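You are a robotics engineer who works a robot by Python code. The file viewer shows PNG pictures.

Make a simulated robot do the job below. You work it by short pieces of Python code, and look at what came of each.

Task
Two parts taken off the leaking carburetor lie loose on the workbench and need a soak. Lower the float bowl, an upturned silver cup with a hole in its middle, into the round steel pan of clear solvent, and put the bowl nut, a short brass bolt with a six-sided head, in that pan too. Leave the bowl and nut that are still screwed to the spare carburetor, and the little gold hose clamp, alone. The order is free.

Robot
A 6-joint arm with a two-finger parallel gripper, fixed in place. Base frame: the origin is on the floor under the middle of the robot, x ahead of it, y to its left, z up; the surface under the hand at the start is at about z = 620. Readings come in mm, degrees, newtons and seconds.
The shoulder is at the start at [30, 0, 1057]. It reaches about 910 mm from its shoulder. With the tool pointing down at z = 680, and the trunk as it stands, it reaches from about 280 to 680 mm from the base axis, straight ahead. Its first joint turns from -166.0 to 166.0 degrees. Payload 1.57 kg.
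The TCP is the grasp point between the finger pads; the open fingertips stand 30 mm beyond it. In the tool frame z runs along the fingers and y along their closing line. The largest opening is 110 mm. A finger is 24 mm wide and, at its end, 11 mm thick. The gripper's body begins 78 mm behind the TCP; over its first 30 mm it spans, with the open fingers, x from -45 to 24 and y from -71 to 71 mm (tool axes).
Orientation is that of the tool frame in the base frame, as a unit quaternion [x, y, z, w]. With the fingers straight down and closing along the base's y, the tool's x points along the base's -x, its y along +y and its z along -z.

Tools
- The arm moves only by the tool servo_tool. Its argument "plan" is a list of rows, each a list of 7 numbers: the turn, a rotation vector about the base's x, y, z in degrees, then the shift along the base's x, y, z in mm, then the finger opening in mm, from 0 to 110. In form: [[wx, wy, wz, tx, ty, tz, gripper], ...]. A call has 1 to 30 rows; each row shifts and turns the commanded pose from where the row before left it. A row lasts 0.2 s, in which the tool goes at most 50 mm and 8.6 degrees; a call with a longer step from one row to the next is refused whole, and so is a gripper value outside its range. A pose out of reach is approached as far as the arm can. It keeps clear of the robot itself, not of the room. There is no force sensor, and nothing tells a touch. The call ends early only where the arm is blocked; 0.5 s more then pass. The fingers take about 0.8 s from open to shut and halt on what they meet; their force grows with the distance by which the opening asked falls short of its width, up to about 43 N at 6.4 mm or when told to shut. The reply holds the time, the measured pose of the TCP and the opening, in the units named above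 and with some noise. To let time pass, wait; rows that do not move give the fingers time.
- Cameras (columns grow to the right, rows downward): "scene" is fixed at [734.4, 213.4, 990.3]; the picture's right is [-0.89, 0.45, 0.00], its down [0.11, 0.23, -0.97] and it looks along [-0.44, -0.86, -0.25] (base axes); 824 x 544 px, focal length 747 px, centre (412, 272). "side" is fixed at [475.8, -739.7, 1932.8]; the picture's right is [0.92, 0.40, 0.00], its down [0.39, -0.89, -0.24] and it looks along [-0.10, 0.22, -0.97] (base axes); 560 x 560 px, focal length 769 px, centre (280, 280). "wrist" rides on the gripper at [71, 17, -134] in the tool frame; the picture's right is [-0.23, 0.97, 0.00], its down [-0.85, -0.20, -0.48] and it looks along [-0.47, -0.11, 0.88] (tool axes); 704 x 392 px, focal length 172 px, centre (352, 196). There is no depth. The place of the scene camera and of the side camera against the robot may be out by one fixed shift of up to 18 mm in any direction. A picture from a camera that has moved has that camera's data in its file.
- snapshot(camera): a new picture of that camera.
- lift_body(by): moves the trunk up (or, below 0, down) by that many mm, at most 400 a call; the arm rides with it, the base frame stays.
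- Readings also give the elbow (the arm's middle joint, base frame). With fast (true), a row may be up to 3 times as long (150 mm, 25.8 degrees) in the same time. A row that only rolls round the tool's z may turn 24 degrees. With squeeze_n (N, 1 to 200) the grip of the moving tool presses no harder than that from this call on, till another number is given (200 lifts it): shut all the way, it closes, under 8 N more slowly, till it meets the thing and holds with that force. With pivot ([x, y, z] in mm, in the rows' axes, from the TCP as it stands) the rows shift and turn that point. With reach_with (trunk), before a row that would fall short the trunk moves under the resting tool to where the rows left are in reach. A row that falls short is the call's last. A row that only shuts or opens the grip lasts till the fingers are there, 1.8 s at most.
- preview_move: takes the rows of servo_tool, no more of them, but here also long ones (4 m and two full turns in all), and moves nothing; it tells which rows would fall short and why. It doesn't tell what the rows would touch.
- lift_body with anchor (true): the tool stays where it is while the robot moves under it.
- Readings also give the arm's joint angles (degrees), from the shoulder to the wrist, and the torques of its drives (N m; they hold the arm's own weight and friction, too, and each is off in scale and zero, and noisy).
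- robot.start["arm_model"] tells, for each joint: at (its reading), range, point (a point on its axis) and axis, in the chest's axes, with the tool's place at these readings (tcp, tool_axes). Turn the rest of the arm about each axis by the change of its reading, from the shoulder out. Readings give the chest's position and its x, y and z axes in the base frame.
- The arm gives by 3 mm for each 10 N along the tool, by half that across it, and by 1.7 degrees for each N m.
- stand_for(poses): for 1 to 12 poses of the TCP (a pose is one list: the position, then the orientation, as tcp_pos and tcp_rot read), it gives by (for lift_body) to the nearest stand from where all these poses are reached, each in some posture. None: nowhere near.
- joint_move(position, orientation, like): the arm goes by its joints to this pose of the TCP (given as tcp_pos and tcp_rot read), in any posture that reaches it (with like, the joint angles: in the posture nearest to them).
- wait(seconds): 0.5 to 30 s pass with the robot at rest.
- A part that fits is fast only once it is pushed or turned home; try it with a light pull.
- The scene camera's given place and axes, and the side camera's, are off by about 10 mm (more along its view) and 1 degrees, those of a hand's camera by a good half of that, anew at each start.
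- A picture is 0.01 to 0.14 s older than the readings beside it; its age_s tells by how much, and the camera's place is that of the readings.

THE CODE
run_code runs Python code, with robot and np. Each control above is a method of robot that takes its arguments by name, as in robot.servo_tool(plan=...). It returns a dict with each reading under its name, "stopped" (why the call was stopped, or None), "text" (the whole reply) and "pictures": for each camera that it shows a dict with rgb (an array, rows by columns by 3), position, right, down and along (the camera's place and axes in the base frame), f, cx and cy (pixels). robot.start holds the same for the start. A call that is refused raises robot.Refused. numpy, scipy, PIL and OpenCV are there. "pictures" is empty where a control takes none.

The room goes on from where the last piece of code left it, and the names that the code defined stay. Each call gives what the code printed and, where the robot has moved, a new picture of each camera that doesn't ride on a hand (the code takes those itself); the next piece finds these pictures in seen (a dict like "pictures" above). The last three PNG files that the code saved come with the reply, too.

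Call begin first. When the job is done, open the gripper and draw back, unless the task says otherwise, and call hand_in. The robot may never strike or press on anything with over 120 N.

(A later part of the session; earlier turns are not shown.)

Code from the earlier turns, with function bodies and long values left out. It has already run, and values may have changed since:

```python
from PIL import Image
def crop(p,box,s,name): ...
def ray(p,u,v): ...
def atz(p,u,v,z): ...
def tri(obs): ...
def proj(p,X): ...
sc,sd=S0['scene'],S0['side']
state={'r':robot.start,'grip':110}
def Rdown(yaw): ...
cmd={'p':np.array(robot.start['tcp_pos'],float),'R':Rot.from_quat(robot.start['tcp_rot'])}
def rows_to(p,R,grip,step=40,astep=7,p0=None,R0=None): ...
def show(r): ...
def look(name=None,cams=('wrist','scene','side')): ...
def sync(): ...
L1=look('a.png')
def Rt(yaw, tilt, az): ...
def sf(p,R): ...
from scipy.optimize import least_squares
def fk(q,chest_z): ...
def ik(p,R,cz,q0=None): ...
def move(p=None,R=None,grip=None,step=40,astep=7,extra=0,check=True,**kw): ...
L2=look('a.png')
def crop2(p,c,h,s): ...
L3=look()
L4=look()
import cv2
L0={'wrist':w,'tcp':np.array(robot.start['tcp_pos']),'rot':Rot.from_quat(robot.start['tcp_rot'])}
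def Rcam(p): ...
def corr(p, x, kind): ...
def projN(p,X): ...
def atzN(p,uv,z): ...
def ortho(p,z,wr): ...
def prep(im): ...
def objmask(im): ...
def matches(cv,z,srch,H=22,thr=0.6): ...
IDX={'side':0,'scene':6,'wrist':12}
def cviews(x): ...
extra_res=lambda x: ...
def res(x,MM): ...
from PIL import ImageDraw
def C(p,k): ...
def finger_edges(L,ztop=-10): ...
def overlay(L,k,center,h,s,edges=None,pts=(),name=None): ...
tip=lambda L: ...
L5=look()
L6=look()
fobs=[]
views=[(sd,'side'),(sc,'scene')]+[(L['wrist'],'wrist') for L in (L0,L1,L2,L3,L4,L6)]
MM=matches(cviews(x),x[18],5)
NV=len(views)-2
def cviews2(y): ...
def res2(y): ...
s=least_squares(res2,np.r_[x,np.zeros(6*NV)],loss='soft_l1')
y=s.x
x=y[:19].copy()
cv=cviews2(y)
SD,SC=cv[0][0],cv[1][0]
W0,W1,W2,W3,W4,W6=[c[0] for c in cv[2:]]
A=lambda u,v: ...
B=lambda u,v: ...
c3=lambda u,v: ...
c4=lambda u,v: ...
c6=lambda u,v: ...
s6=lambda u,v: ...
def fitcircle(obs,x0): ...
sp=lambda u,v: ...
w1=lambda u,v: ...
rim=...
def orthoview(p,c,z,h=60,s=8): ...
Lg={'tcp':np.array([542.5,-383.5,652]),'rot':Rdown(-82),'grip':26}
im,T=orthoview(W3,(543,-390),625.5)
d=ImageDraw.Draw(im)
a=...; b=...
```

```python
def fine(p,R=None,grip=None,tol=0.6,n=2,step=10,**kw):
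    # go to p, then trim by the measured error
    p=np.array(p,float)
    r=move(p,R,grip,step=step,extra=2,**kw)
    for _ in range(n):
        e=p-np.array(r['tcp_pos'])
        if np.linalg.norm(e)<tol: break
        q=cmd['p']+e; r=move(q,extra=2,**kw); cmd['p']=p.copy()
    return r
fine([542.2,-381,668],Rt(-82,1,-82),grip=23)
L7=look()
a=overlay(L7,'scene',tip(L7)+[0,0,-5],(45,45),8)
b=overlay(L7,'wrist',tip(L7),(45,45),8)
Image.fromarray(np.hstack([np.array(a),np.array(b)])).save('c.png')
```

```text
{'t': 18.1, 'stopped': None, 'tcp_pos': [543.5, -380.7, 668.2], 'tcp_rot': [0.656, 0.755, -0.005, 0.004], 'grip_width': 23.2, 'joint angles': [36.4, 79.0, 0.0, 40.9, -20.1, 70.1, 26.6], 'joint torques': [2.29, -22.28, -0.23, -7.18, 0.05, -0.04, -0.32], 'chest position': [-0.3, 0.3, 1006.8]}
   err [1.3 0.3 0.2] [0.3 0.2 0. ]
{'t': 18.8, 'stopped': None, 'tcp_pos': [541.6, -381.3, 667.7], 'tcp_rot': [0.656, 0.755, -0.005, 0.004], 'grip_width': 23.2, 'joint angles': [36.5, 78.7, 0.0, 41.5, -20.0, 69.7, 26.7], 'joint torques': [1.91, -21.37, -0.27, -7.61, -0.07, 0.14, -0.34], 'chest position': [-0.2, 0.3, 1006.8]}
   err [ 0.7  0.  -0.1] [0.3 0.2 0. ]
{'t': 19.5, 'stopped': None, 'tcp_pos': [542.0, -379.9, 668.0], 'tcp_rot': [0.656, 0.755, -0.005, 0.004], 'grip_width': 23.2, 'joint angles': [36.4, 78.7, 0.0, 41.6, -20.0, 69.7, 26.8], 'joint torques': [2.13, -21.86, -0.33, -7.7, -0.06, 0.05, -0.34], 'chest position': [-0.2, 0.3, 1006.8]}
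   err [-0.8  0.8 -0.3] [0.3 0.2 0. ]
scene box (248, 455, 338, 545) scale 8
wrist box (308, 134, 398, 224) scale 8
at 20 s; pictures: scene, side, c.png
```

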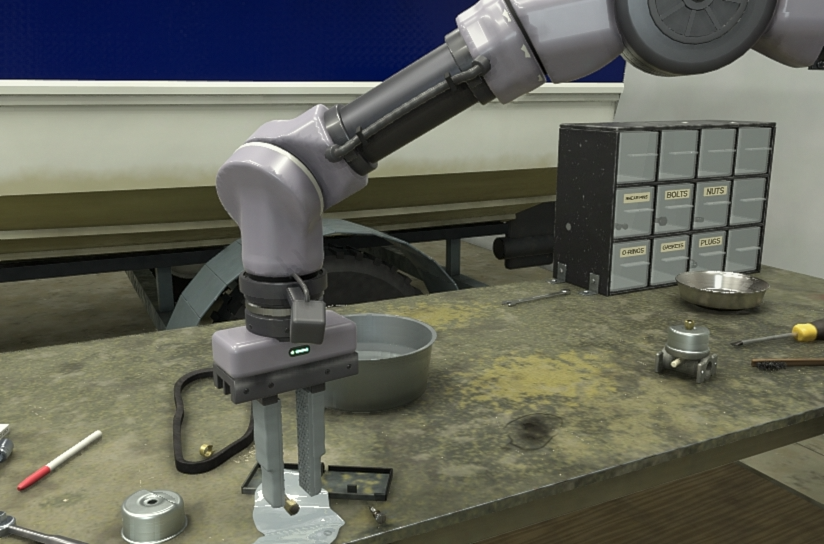

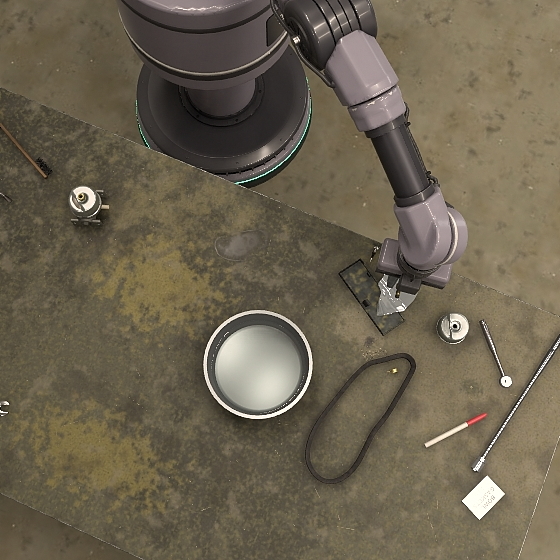

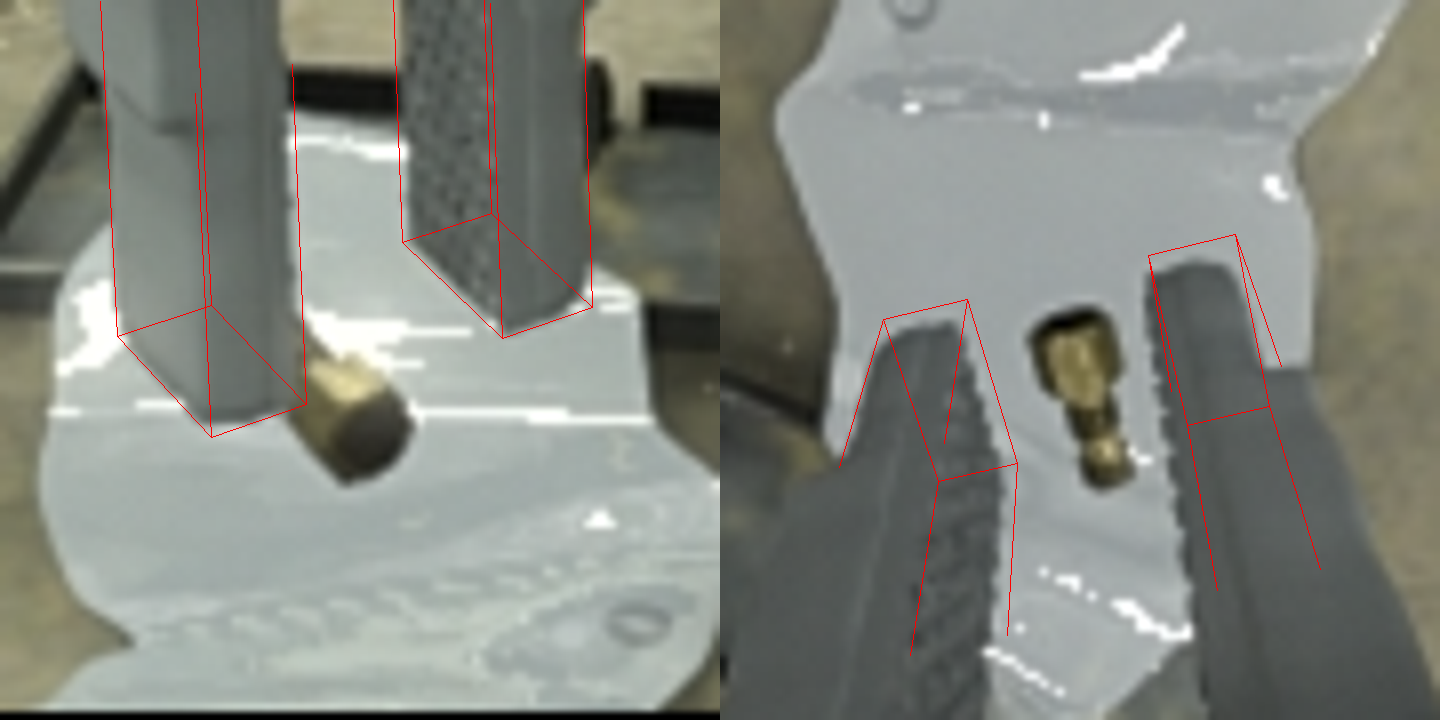

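```python
sync()
move(cmd['p']+[0,-1,-15.8],step=5,extra=3)
L8=look()
def both(L,name='c.png',h=(45,45),s=8,off=(0,0,0)):
    a=overlay(L,'scene',tip(L)+off,h,s,edges=[])
    b=overlay(L,'wrist',tip(L),h,s,edges=[])
    Image.fromarray(np.hstack([np.array(a),np.array(b)])).save(name)
both(L8,off=(0,0,10))
```

```text
{'t': 21.0, 'stopped': None, 'tcp_pos': [542.0, -382.4, 651.6], 'tcp_rot': [0.656, 0.755, -0.006, 0.004], 'grip_width': 23.2, 'joint angles': [36.4, 81.2, 0.0, 39.3, -19.9, 69.4, 26.8], 'joint torques': [2.18, -22.22, -0.44, -7.22, -0.07, 0.0, -0.35], 'chest position': [-0.2, 0.3, 1006.8]}
   err [ 0.  -1.5 -0.6] [-0.1  0.1 -0. ]
scene box (247, 455, 337, 545) scale 8
wrist box (307, 138, 397, 228) scale 8
at 21 s; pictures: scene, side, c.png
```

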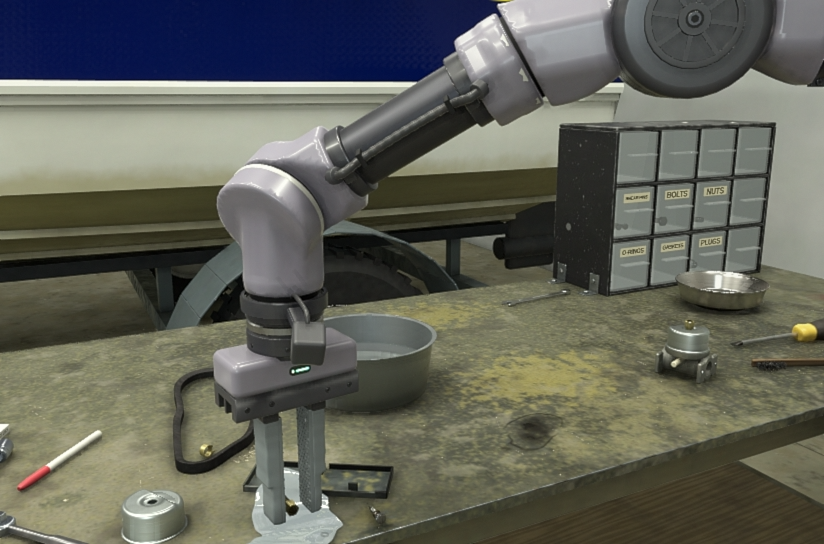

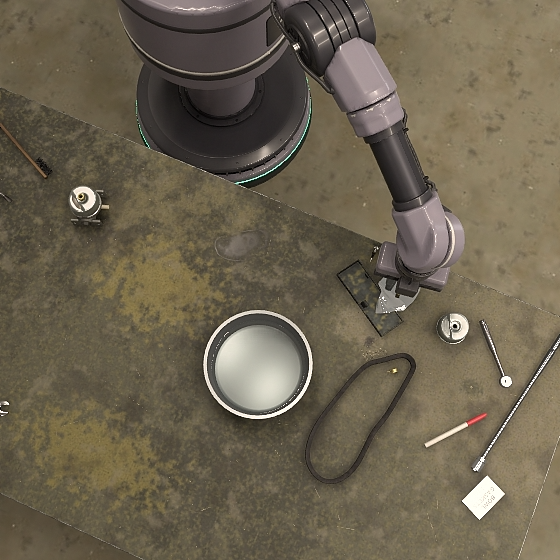

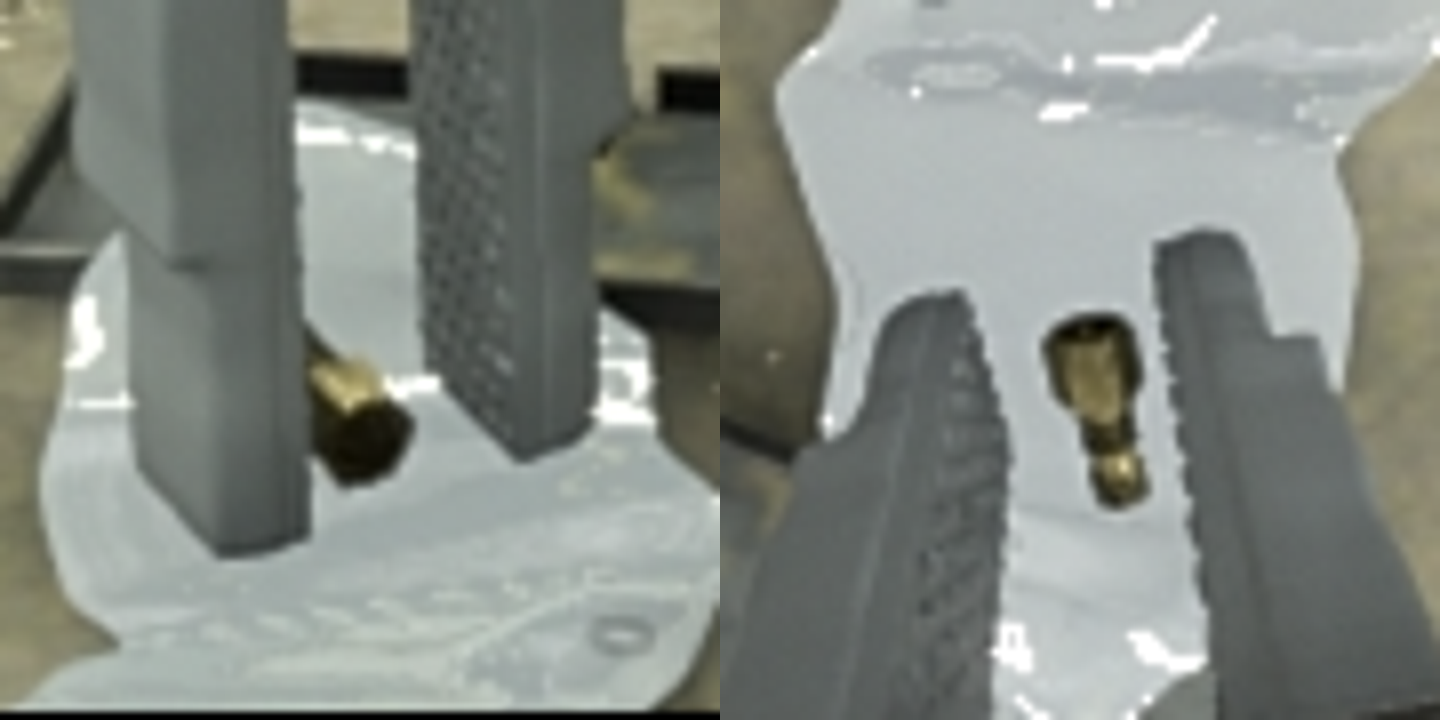

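```python
move(cmd['p']+[0.5,1.5,0.7],extra=2)
move(grip=0,extra=6,squeeze_n=15)
L9=look(); both(L9,'a.png',off=(0,0,10))
move(cmd['p']+[0,0,12],step=3,extra=3)
L10=look(); both(L10,'b.png',h=(60,60),s=6,off=(0,0,0))
```

```text
{'t': 21.7, 'stopped': None, 'tcp_pos': [542.2, -380.3, 653.6], 'tcp_rot': [0.656, 0.755, -0.005, 0.004], 'grip_width': 23.2, 'joint angles': [36.3, 80.9, 0.0, 39.7, -19.8, 69.2, 26.9], 'joint torques': [2.16, -21.55, -0.34, -7.75, -0.07, 0.18, -0.37], 'chest position': [-0.2, 0.3, 1006.8]}
   err [-0.3 -0.9  0.7] [0. 0. 0.]
{'t': 24.5, 'stopped': None, 'tcp_pos': [542.1, -380.2, 653.7], 'tcp_rot': [0.656, 0.755, -0.005, 0.004], 'grip_width': 12.1, 'joint angles': [36.3, 80.9, 0.0, 39.7, -19.8, 69.2, 26.9], 'joint torques': [2.13, -21.64, -0.32, -7.43, -0.02, 0.07, -0.36], 'chest position': [-0.2, 0.3, 1006.8]}
   err [-0.4 -0.8  0.8] [0. 0. 0.]
scene box (247, 455, 337, 545) scale 8
wrist box (309, 137, 399, 227) scale 8
{'t': 26.0, 'stopped': None, 'tcp_pos': [541.2, -380.8, 664.8], 'tcp_rot': [0.656, 0.755, -0.005, 0.004], 'grip_width': 12.1, 'joint angles': [36.3, 79.0, 0.0, 41.5, -19.9, 69.3, 27.0], 'joint torques': [2.23, -21.63, -0.34, -7.61, -0.07, 0.09, -0.35], 'chest position': [-0.2, 0.3, 1006.8]}
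   err [-1.3 -1.4 -0.1] [0. 0. 0.]
scene box (233, 438, 353, 558) scale 6
wrist box (292, 122, 412, 242) scale 6
at 26 s; pictures: scene, side, a.png, b.png
```

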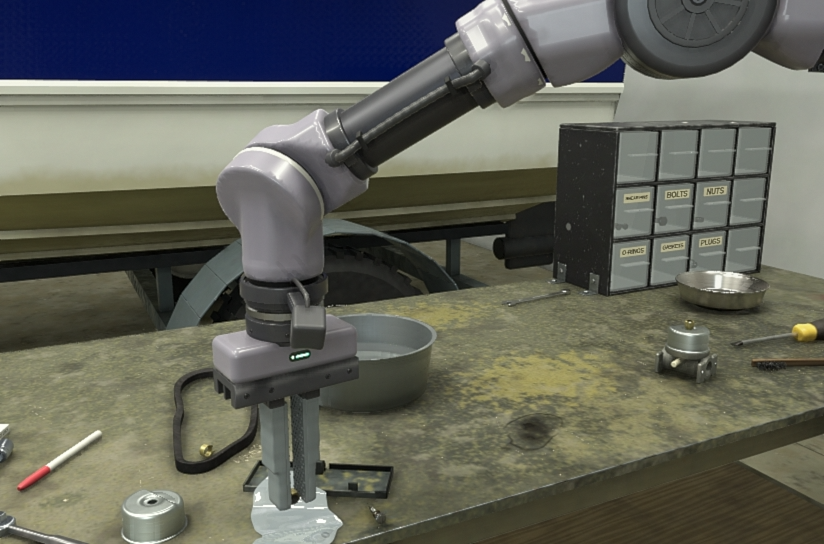

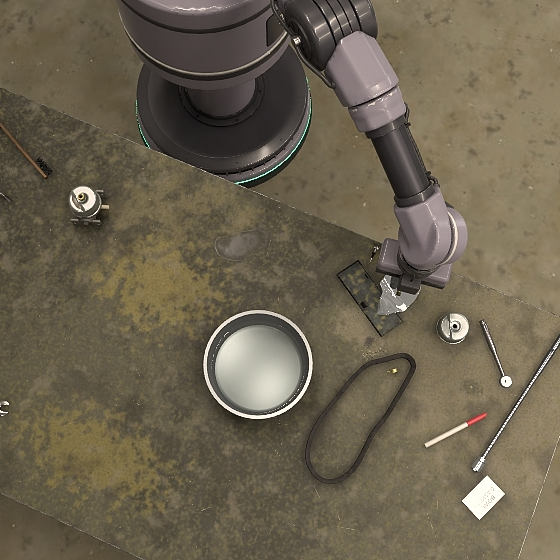

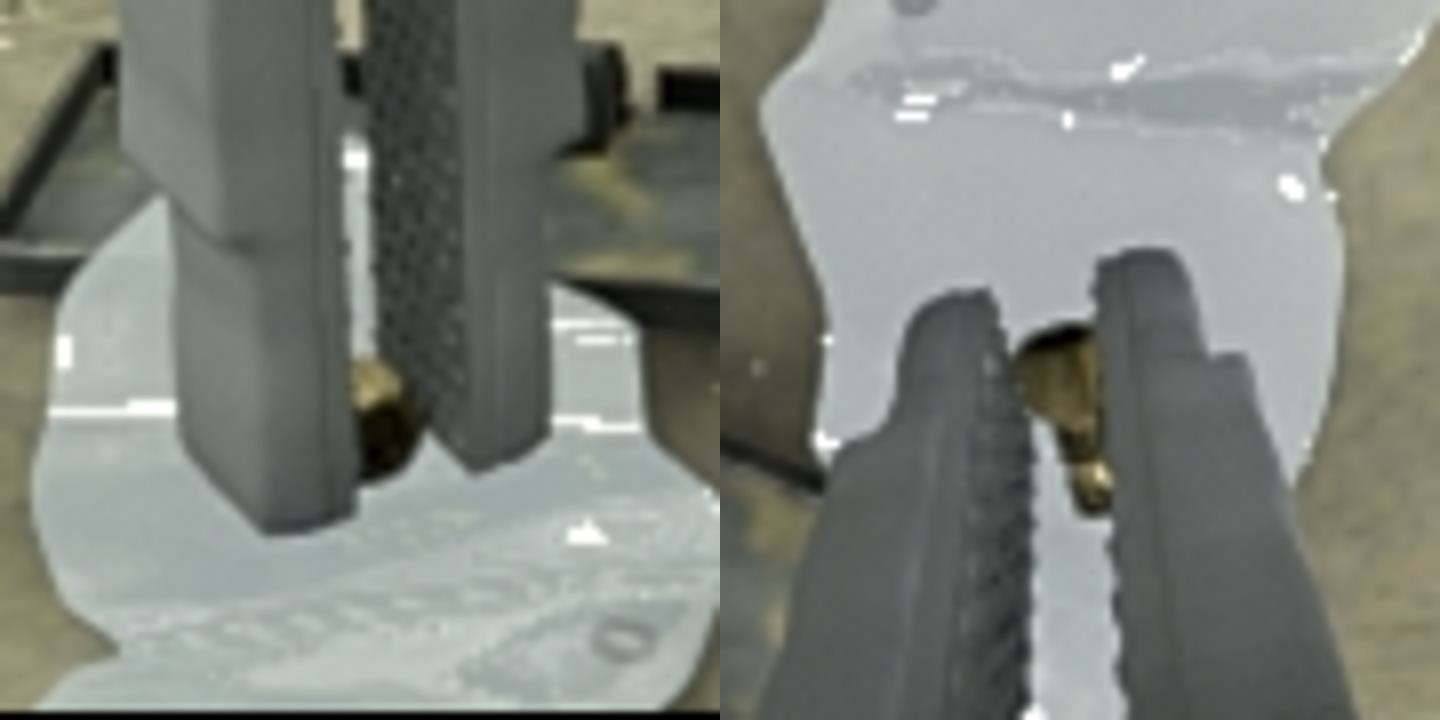

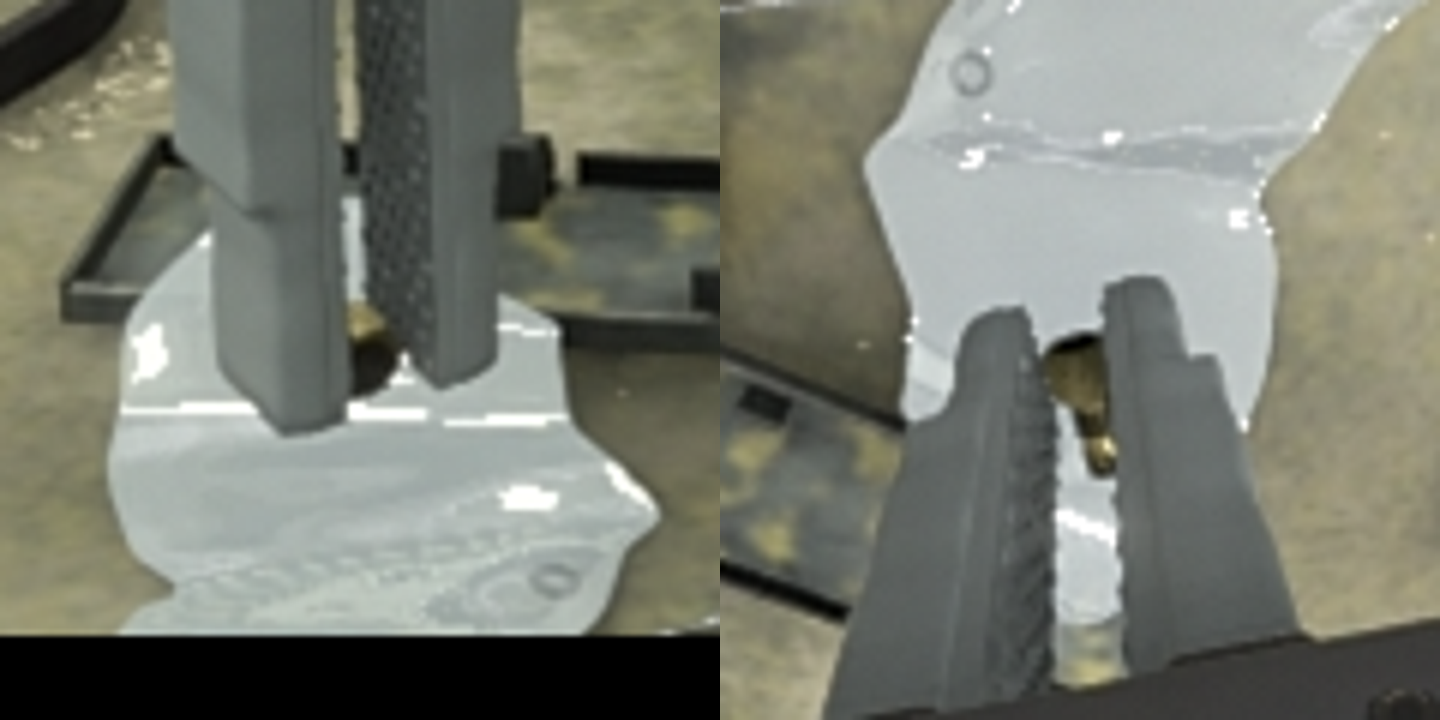

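```python
move([541,-381,765],step=12)
Rb=Rt(-70,9,-60)
print(ik([353,-576,656],Rb,1007))
move([353,-572,760],Rb,step=15,astep=3,extra=3)
L11=look('a.png'); both(L11,'b.png',h=(90,90),s=4,off=(0,0,-30))
```

```text
{'t': 28.3, 'stopped': None, 'tcp_pos': [539.2, -380.5, 765.8], 'tcp_rot': [0.656, 0.755, -0.005, 0.004], 'grip_width': 12.1, 'joint angles': [36.5, 66.9, 0.0, 48.0, -22.2, 76.3, 24.3], 'joint torques': [2.59, -21.1, -0.21, -7.86, -0.13, 0.11, -0.36], 'chest position': [-0.1, 0.3, 1006.8]}
   err [-1.8  0.5  0.8] [0. 0. 0.]
(array([ 60.8,  77. ,   0. ,  48.1, -14. ,  53.5,  -5.1]), 0.0)
{'t': 32.5, 'stopped': None, 'tcp_pos': [353.9, -573.0, 757.8], 'tcp_rot': [0.571, 0.817, -0.035, 0.074], 'grip_width': 12.1, 'joint angles': [60.5, 64.5, 0.0, 55.1, -16.0, 59.9, -6.8], 'joint torques': [1.9, -21.6, -0.17, -7.31, -0.12, -0.17, -0.29], 'chest position': [-0.2, 0.3, 1006.8]}
   err [ 0.9 -1.  -2.2] [-0.4 -0.1  0.1]
scene box (299, 245, 479, 425) scale 4
wrist box (263, 92, 443, 272) scale 4
at 33 s; pictures: scene, side, a.png, b.png
```

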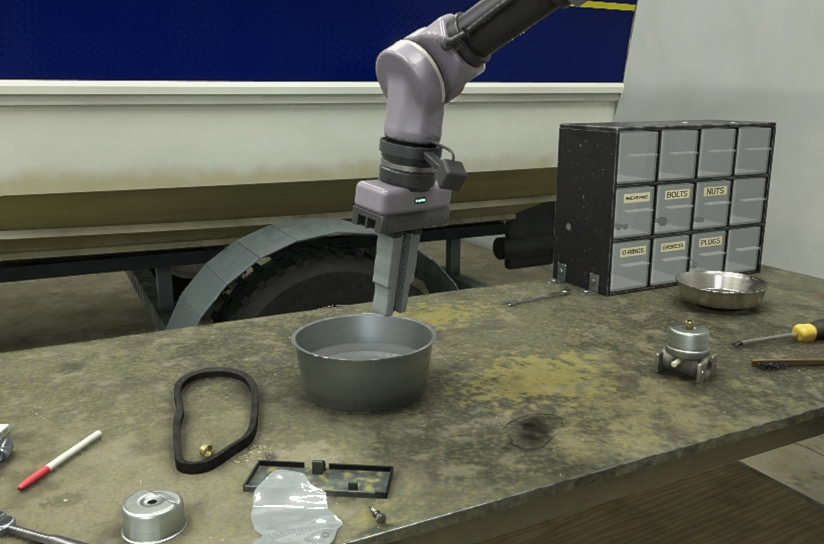

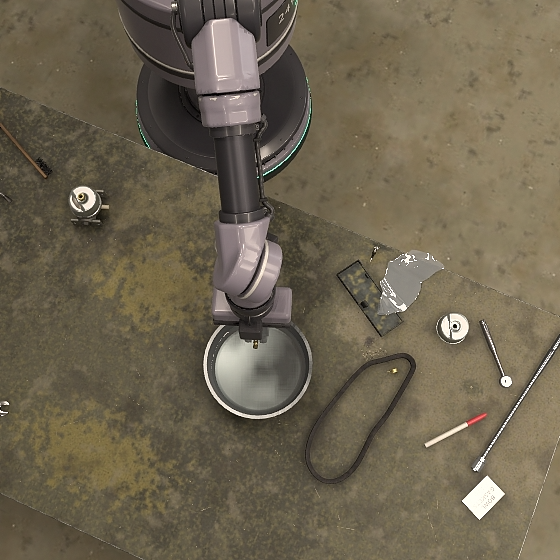

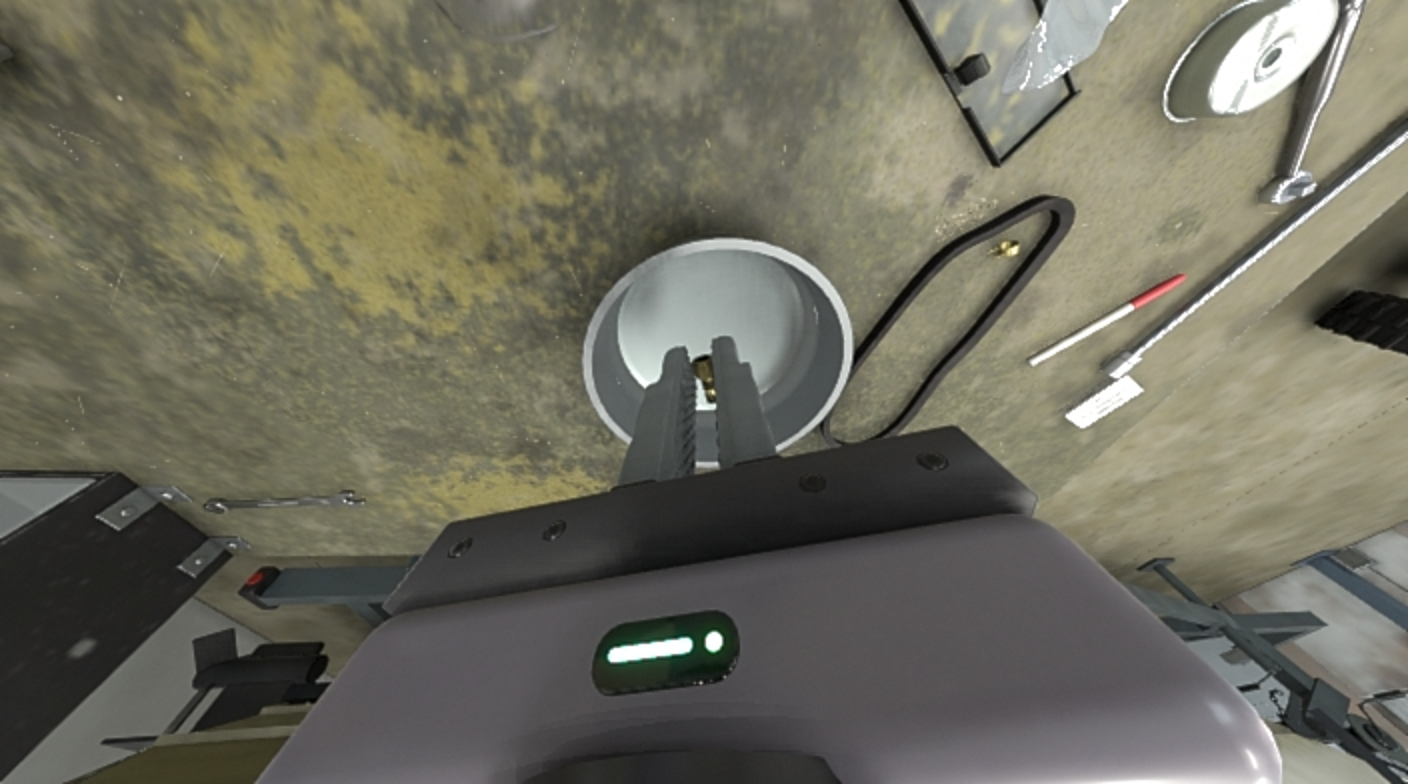

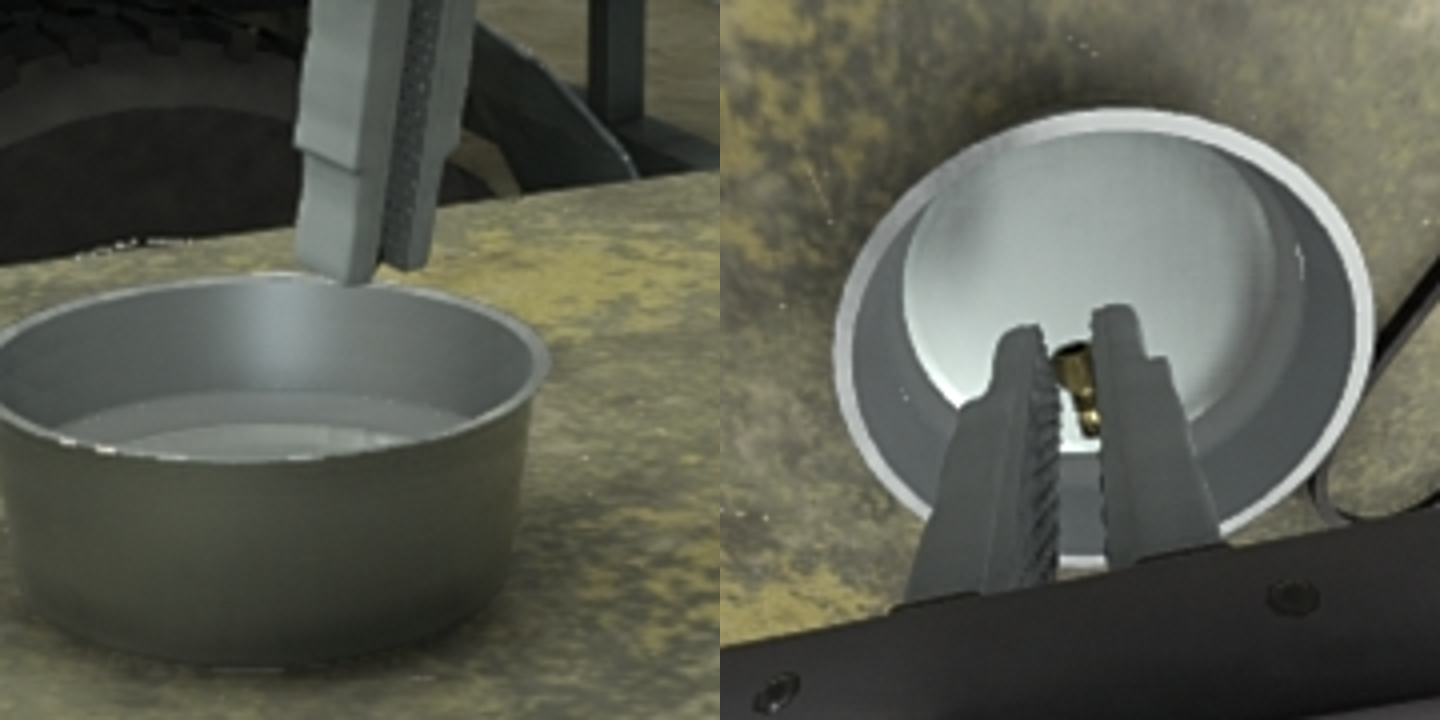

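```python
move([352.5,-574,700],step=12)
move([352.5,-574,664],step=7,extra=2)
L12=look(); both(L12,'a.png',h=(90,90),s=4,off=(0,0,50))
move([352.5,-574,659],step=2,extra=2)
L13=look(); both(L13,'b.png',h=(45,45),s=8,off=(0,0,50))
```

```text
{'t': 34.1, 'stopped': None, 'tcp_pos': [351.8, -573.3, 698.3], 'tcp_rot': [0.57, 0.818, -0.033, 0.071], 'grip_width': 12.1, 'joint angles': [60.7, 70.7, 0.0, 53.7, -14.3, 54.2, -5.2], 'joint torques': [2.1, -21.77, -0.2, -7.33, 0.05, -0.17, -0.34], 'chest position': [-0.2, 0.3, 1006.8]}
   err [-0.7  0.7 -1.7] [0.  0.  0.3]
{'t': 35.8, 'stopped': None, 'tcp_pos': [352.0, -573.0, 661.8], 'tcp_rot': [0.571, 0.817, -0.035, 0.074], 'grip_width': 12.1, 'joint angles': [60.6, 75.3, 0.0, 50.8, -13.6, 52.1, -4.6], 'joint torques': [1.88, -22.1, -0.43, -7.32, -0.04, -0.17, -0.29], 'chest position': [-0.2, 0.3, 1006.8]}
   err [-0.5  1.  -2.2] [-0.4 -0.1  0.1]
scene box (301, 257, 481, 437) scale 4
wrist box (262, 92, 442, 272) scale 4
{'t': 36.9, 'stopped': None, 'tcp_pos': [351.9, -573.5, 656.7], 'tcp_rot': [0.571, 0.817, -0.035, 0.074], 'grip_width': 12.1, 'joint angles': [60.7, 76.0, 0.0, 50.2, -13.6, 52.0, -4.6], 'joint torques': [2.16, -21.85, -0.15, -7.21, -0.05, -0.14, -0.3], 'chest position': [-0.2, 0.3, 1006.8]}
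   err [-0.6  0.5 -2.3] [-0.4 -0.1  0.1]
scene box (345, 306, 435, 396) scale 8
wrist box (307, 136, 397, 226) scale 8
at 37 s; pictures: scene, side, a.png, b.png
```

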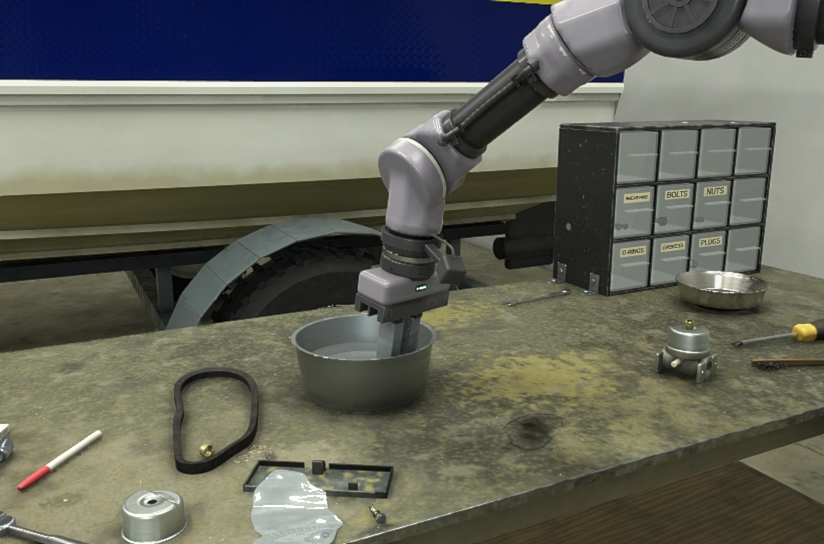

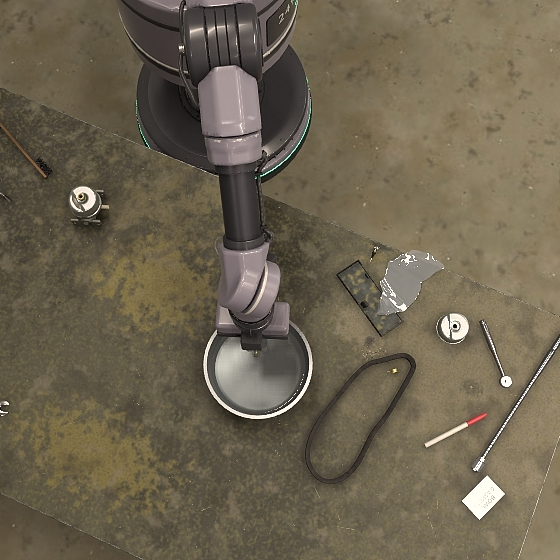

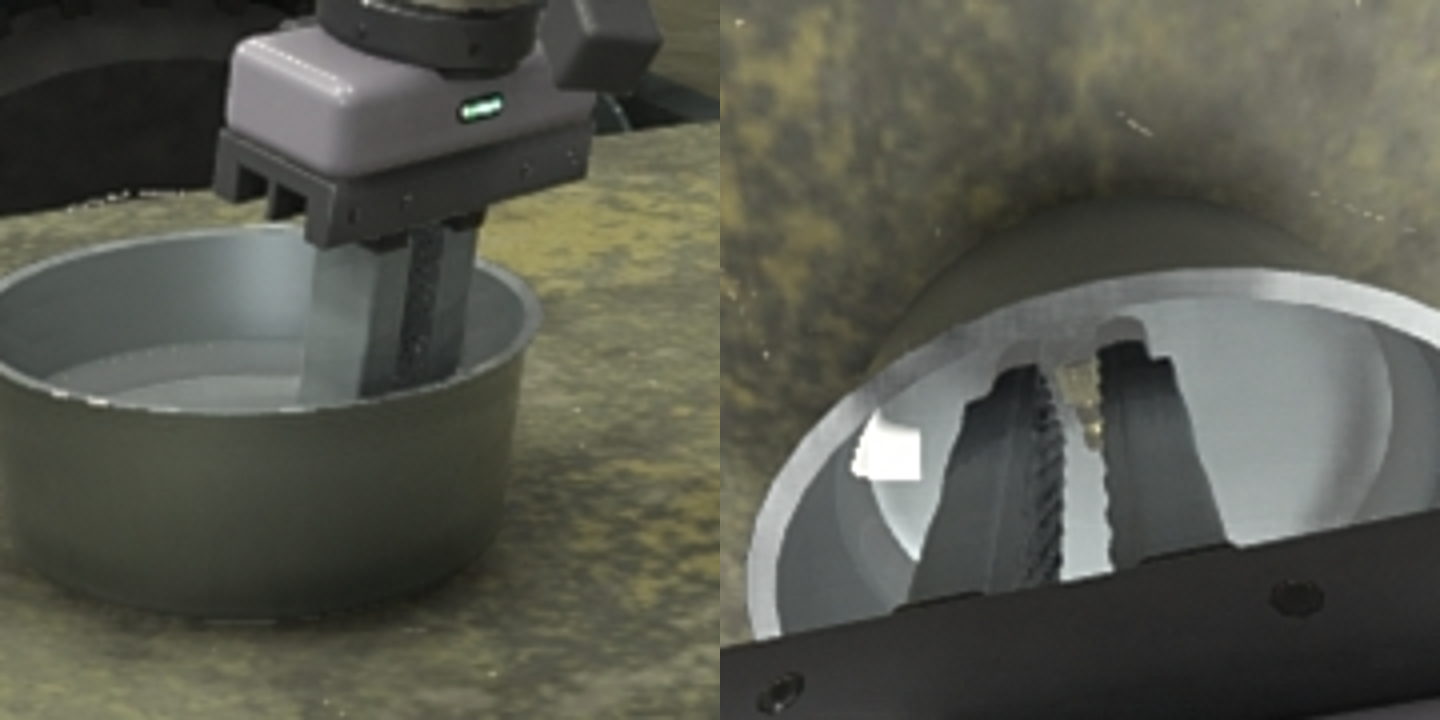

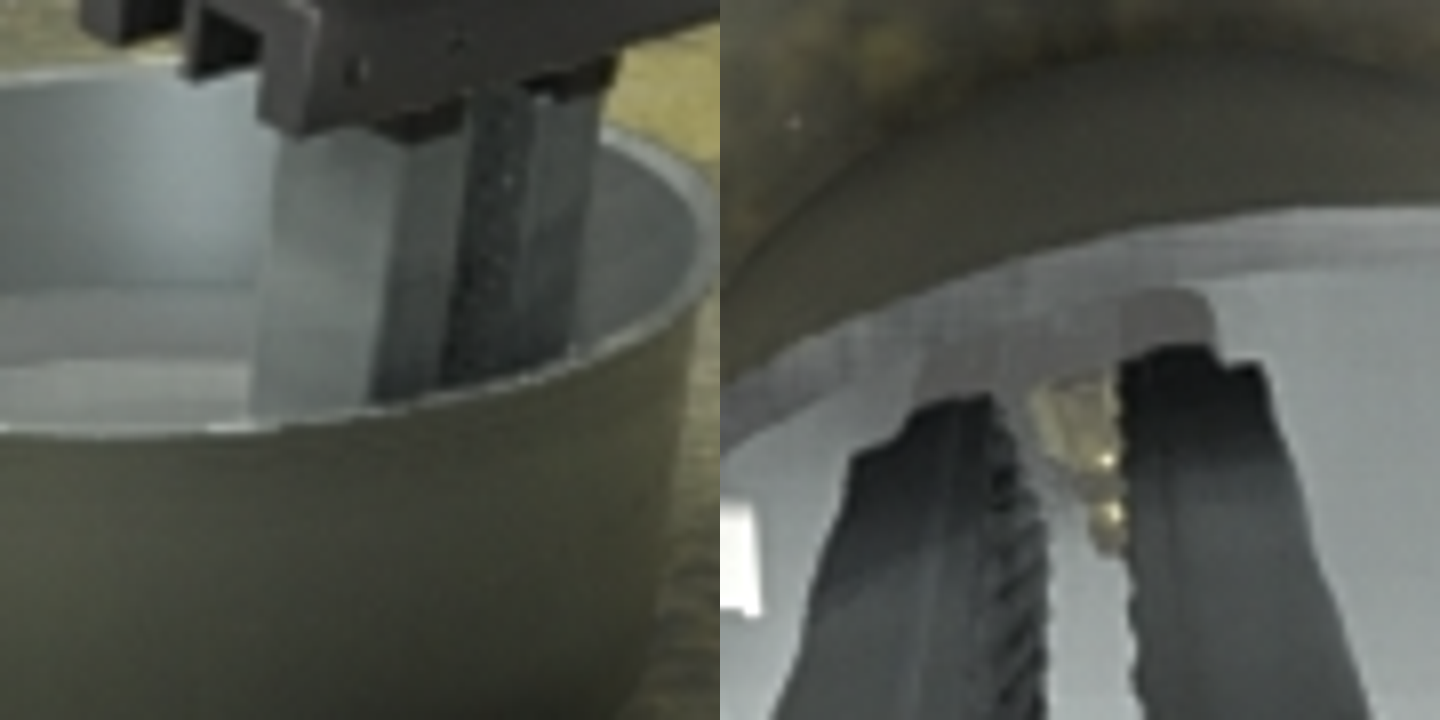

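```python
move(grip=26,extra=5)
move([352.5,-574,700],step=7)
move([358,-584,765],step=12,extra=2)
state['r']=robot.wait(seconds=3)
L14=look('a.png'); both(L14,'b.png',h=(90,90),s=4,off=(0,0,-30))
```

```text
{'t': 38.5, 'stopped': None, 'tcp_pos': [351.9, -573.5, 656.7], 'tcp_rot': [0.571, 0.817, -0.035, 0.074], 'grip_width': 25.8, 'joint angles': [60.7, 76.0, 0.0, 50.2, -13.6, 52.0, -4.6], 'joint torques': [1.96, -21.61, -0.28, -7.47, -0.03, -0.11, -0.32], 'chest position': [-0.2, 0.3, 1006.8]}
   err [-0.6  0.5 -2.3] [-0.4 -0.1  0.1]
{'t': 40.2, 'stopped': None, 'tcp_pos': [351.9, -574.9, 699.0], 'tcp_rot': [0.571, 0.817, -0.035, 0.073], 'grip_width': 25.8, 'joint angles': [60.7, 71.0, 0.0, 52.9, -14.4, 54.7, -5.4], 'joint torques': [2.64, -21.19, -0.27, -7.57, -0.13, -0.06, -0.35], 'chest position': [-0.1, 0.2, 1006.8]}
   err [-0.6 -0.9 -1. ] [-0.3 -0.1  0.1]
{'t': 41.9, 'stopped': None, 'tcp_pos': [356.1, -583.1, 763.9], 'tcp_rot': [0.571, 0.817, -0.033, 0.073], 'grip_width': 25.8, 'joint angles': [60.8, 66.8, 0.0, 49.2, -17.3, 64.2, -8.4], 'joint torques': [2.05, -21.89, -0.29, -7.61, 0.03, -0.16, -0.32], 'chest position': [-0.2, 0.3, 1006.8]}
   err [-1.9  0.9 -1.1] [-0.1 -0.2  0.1]
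scene box (294, 238, 474, 418) scale 4
wrist box (262, 90, 442, 270) scale 4
at 45 s; pictures: scene, side, a.png, b.png
```

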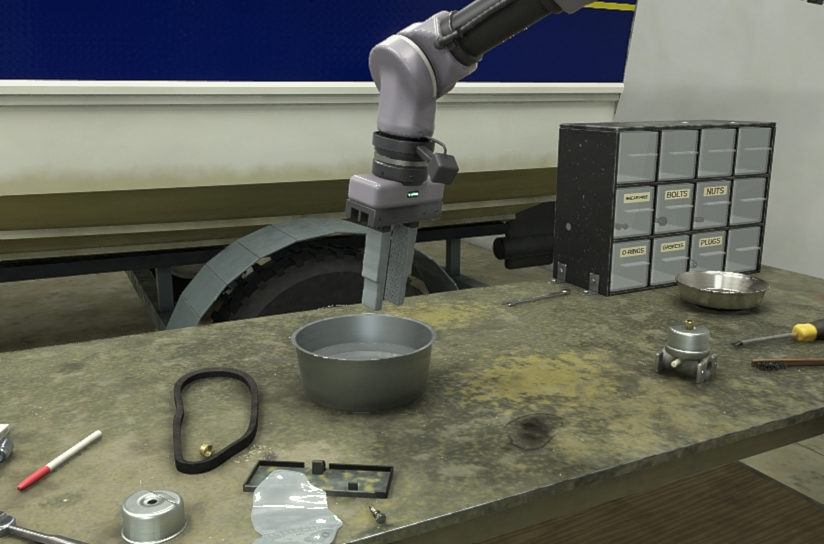

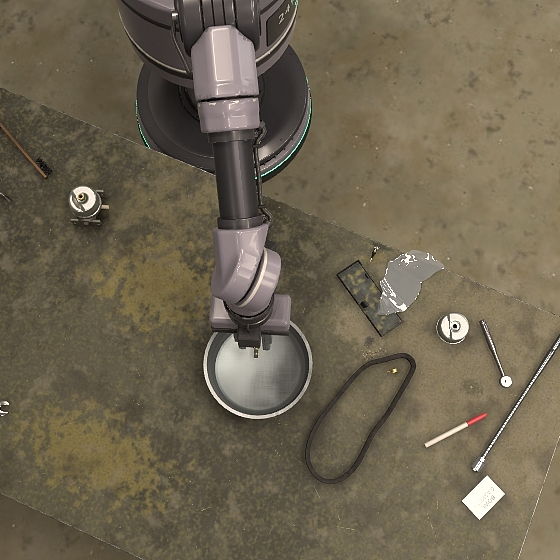

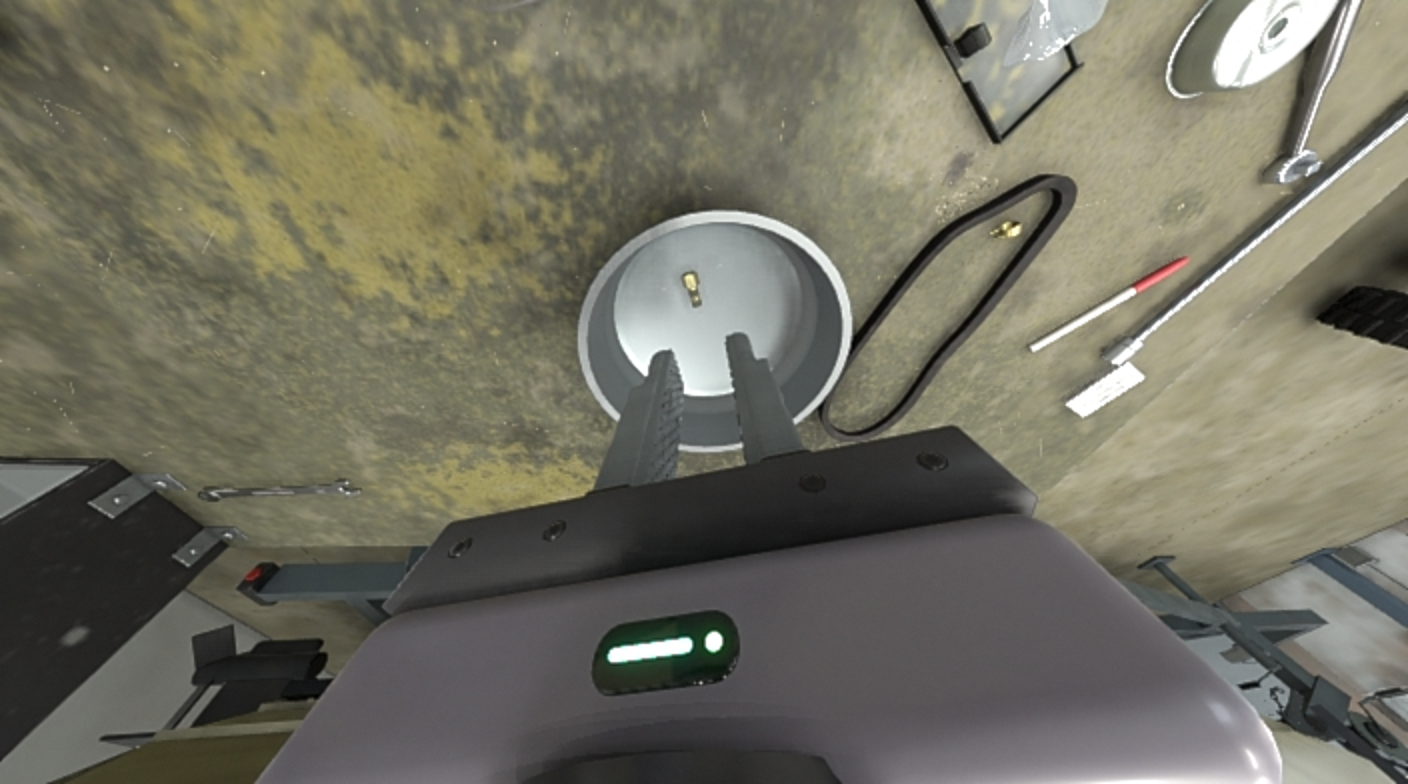

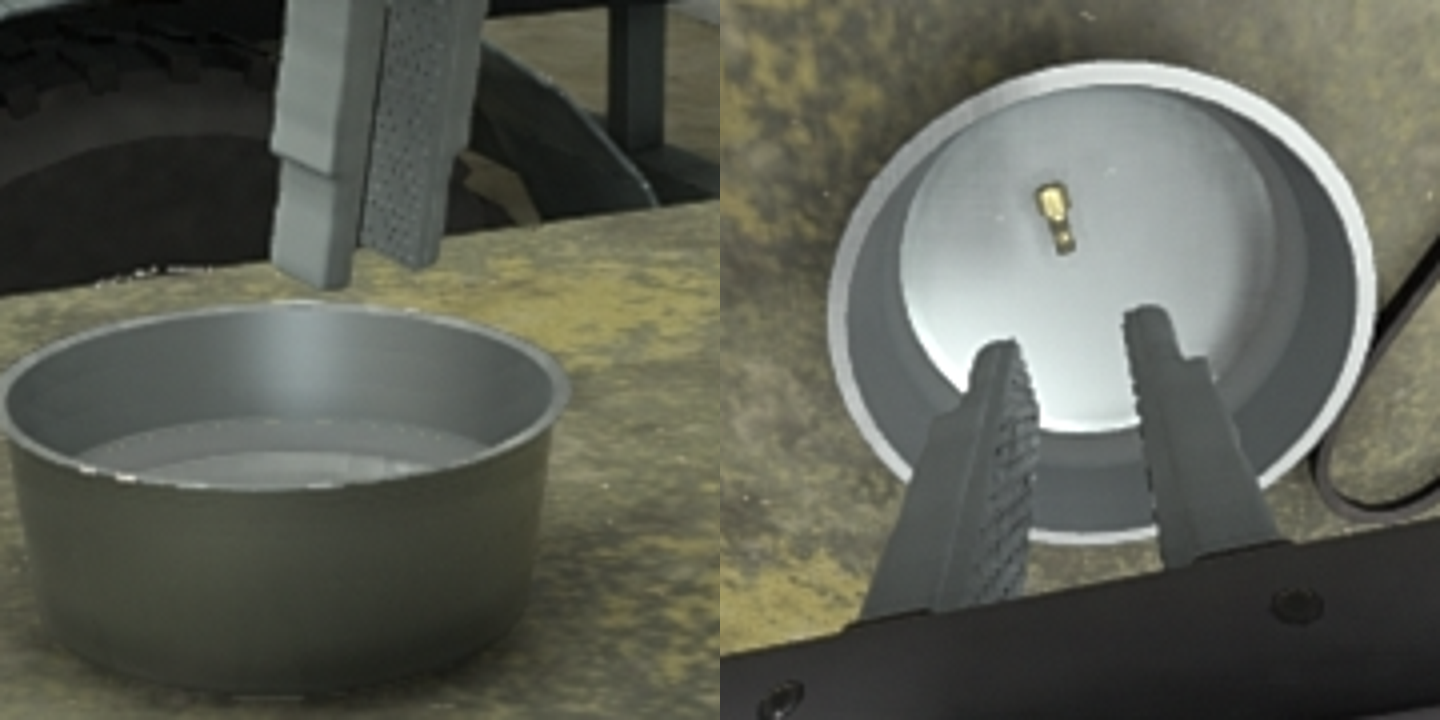

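```python
W14=C(L14['wrist'],'wrist')
print('bolt in pan',atz(W14,689/2,272/2,627),atz(W14,697/2,305/2,626))
s3=lambda u,v:(SC,120+u/4,330+v/4)
fl=[A(146,678),A(374,636),A(250,712),c4(930,417),c4(809,535),c4(845,450),c4(990,440),c3(1010,477),c3(890,555),c3(1075,500),B(580,540),B(665,620),B(600,595)]
print('flange',fitcircle(fl,[653,-415,621,26]))
print('body at z632',atz(*A(148,610),635),atz(*A(367,580),635))
print('ratchet',tri([B(810,505),c3(1212,445),c4(1100,378)]),tri([B(930,806),c4(1280,638)]))
Rg=Rt(-33.6,30,-33.6)
bc=np.array([653.4,-415,0])
for t in (27,30,33):
    R_=Rt(-33.6,t,-33.6); tipc=bc+[0,0,631]+R_.apply([0,0,6])
    print(t,tipc-R_.apply([0,0,30]),ik(tipc-R_.apply([0,0,30]),R_,1007), ik([377,-622,655],Rt(-61,t,-61),1007))
tipc=bc+[0,0,634]+Rg.apply([0,0,4])
Lg={'tcp':tipc-Rg.apply([0,0,30]),'rot':Rg,'grip':70}
print(Lg['tcp'],min(min(a[2],b[2]) for a,b in finger_edges(Lg)))
im,T=orthoview(SD,(653,-415),625,h=90,s=5);d=ImageDraw.Draw(im)
for a,b in finger_edges(Lg): d.line([T(a),T(b)],fill=(255,0,0))
im.save('a.png')
crop(L14['scene'],(100,470,210,544),10,'b.png')
```

```text
bolt in pan [ 354.45 -577.53  627.  ] [ 363.06 -603.18  626.  ]
flange (array([ 653.29, -415.45,  620.8 ,   27.28]), np.float64(1.0304038643780125))
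body at z632 [ 677.66 -421.01  635.  ] [ 628.21 -410.79  635.  ]
ratchet (array([ 696.2, -383.3,  625.6]), [0.1, 0.3, 0.3]) (array([ 769.1, -465.4,  625.8]), [0.2, 0.2])
27 [ 644.32 -408.97  652.38] (array([33.7, 82.4,  0. , 41.7, -8.4, 33.5, -8.8]), 0.0) (array([60.9, 75.9,  0. , 55.9, -6.4, 24.6, -6. ]), 0.0)
30 [ 643.4  -408.36  651.78] (array([33.7, 80.1,  0. , 48.3, -6.2, 25.1, -6.6]), 0.0) (array([60.9, 74.6,  0. , 60.2, -4.7, 17.6, -4.1]), 0.0)
33 [ 642.51 -407.77  651.13] (array([33.7, 78.5,  0. , 53.5, -4.1, 17.4, -4.8]), 0.0) (array([60.9, 73.7,  0. , 63.9, -3.1, 10.9, -2.2]), 0.0)
[ 642.57 -407.81  656.52] 624.5358983848622
at 45 s; pictures: a.png, b.png
```

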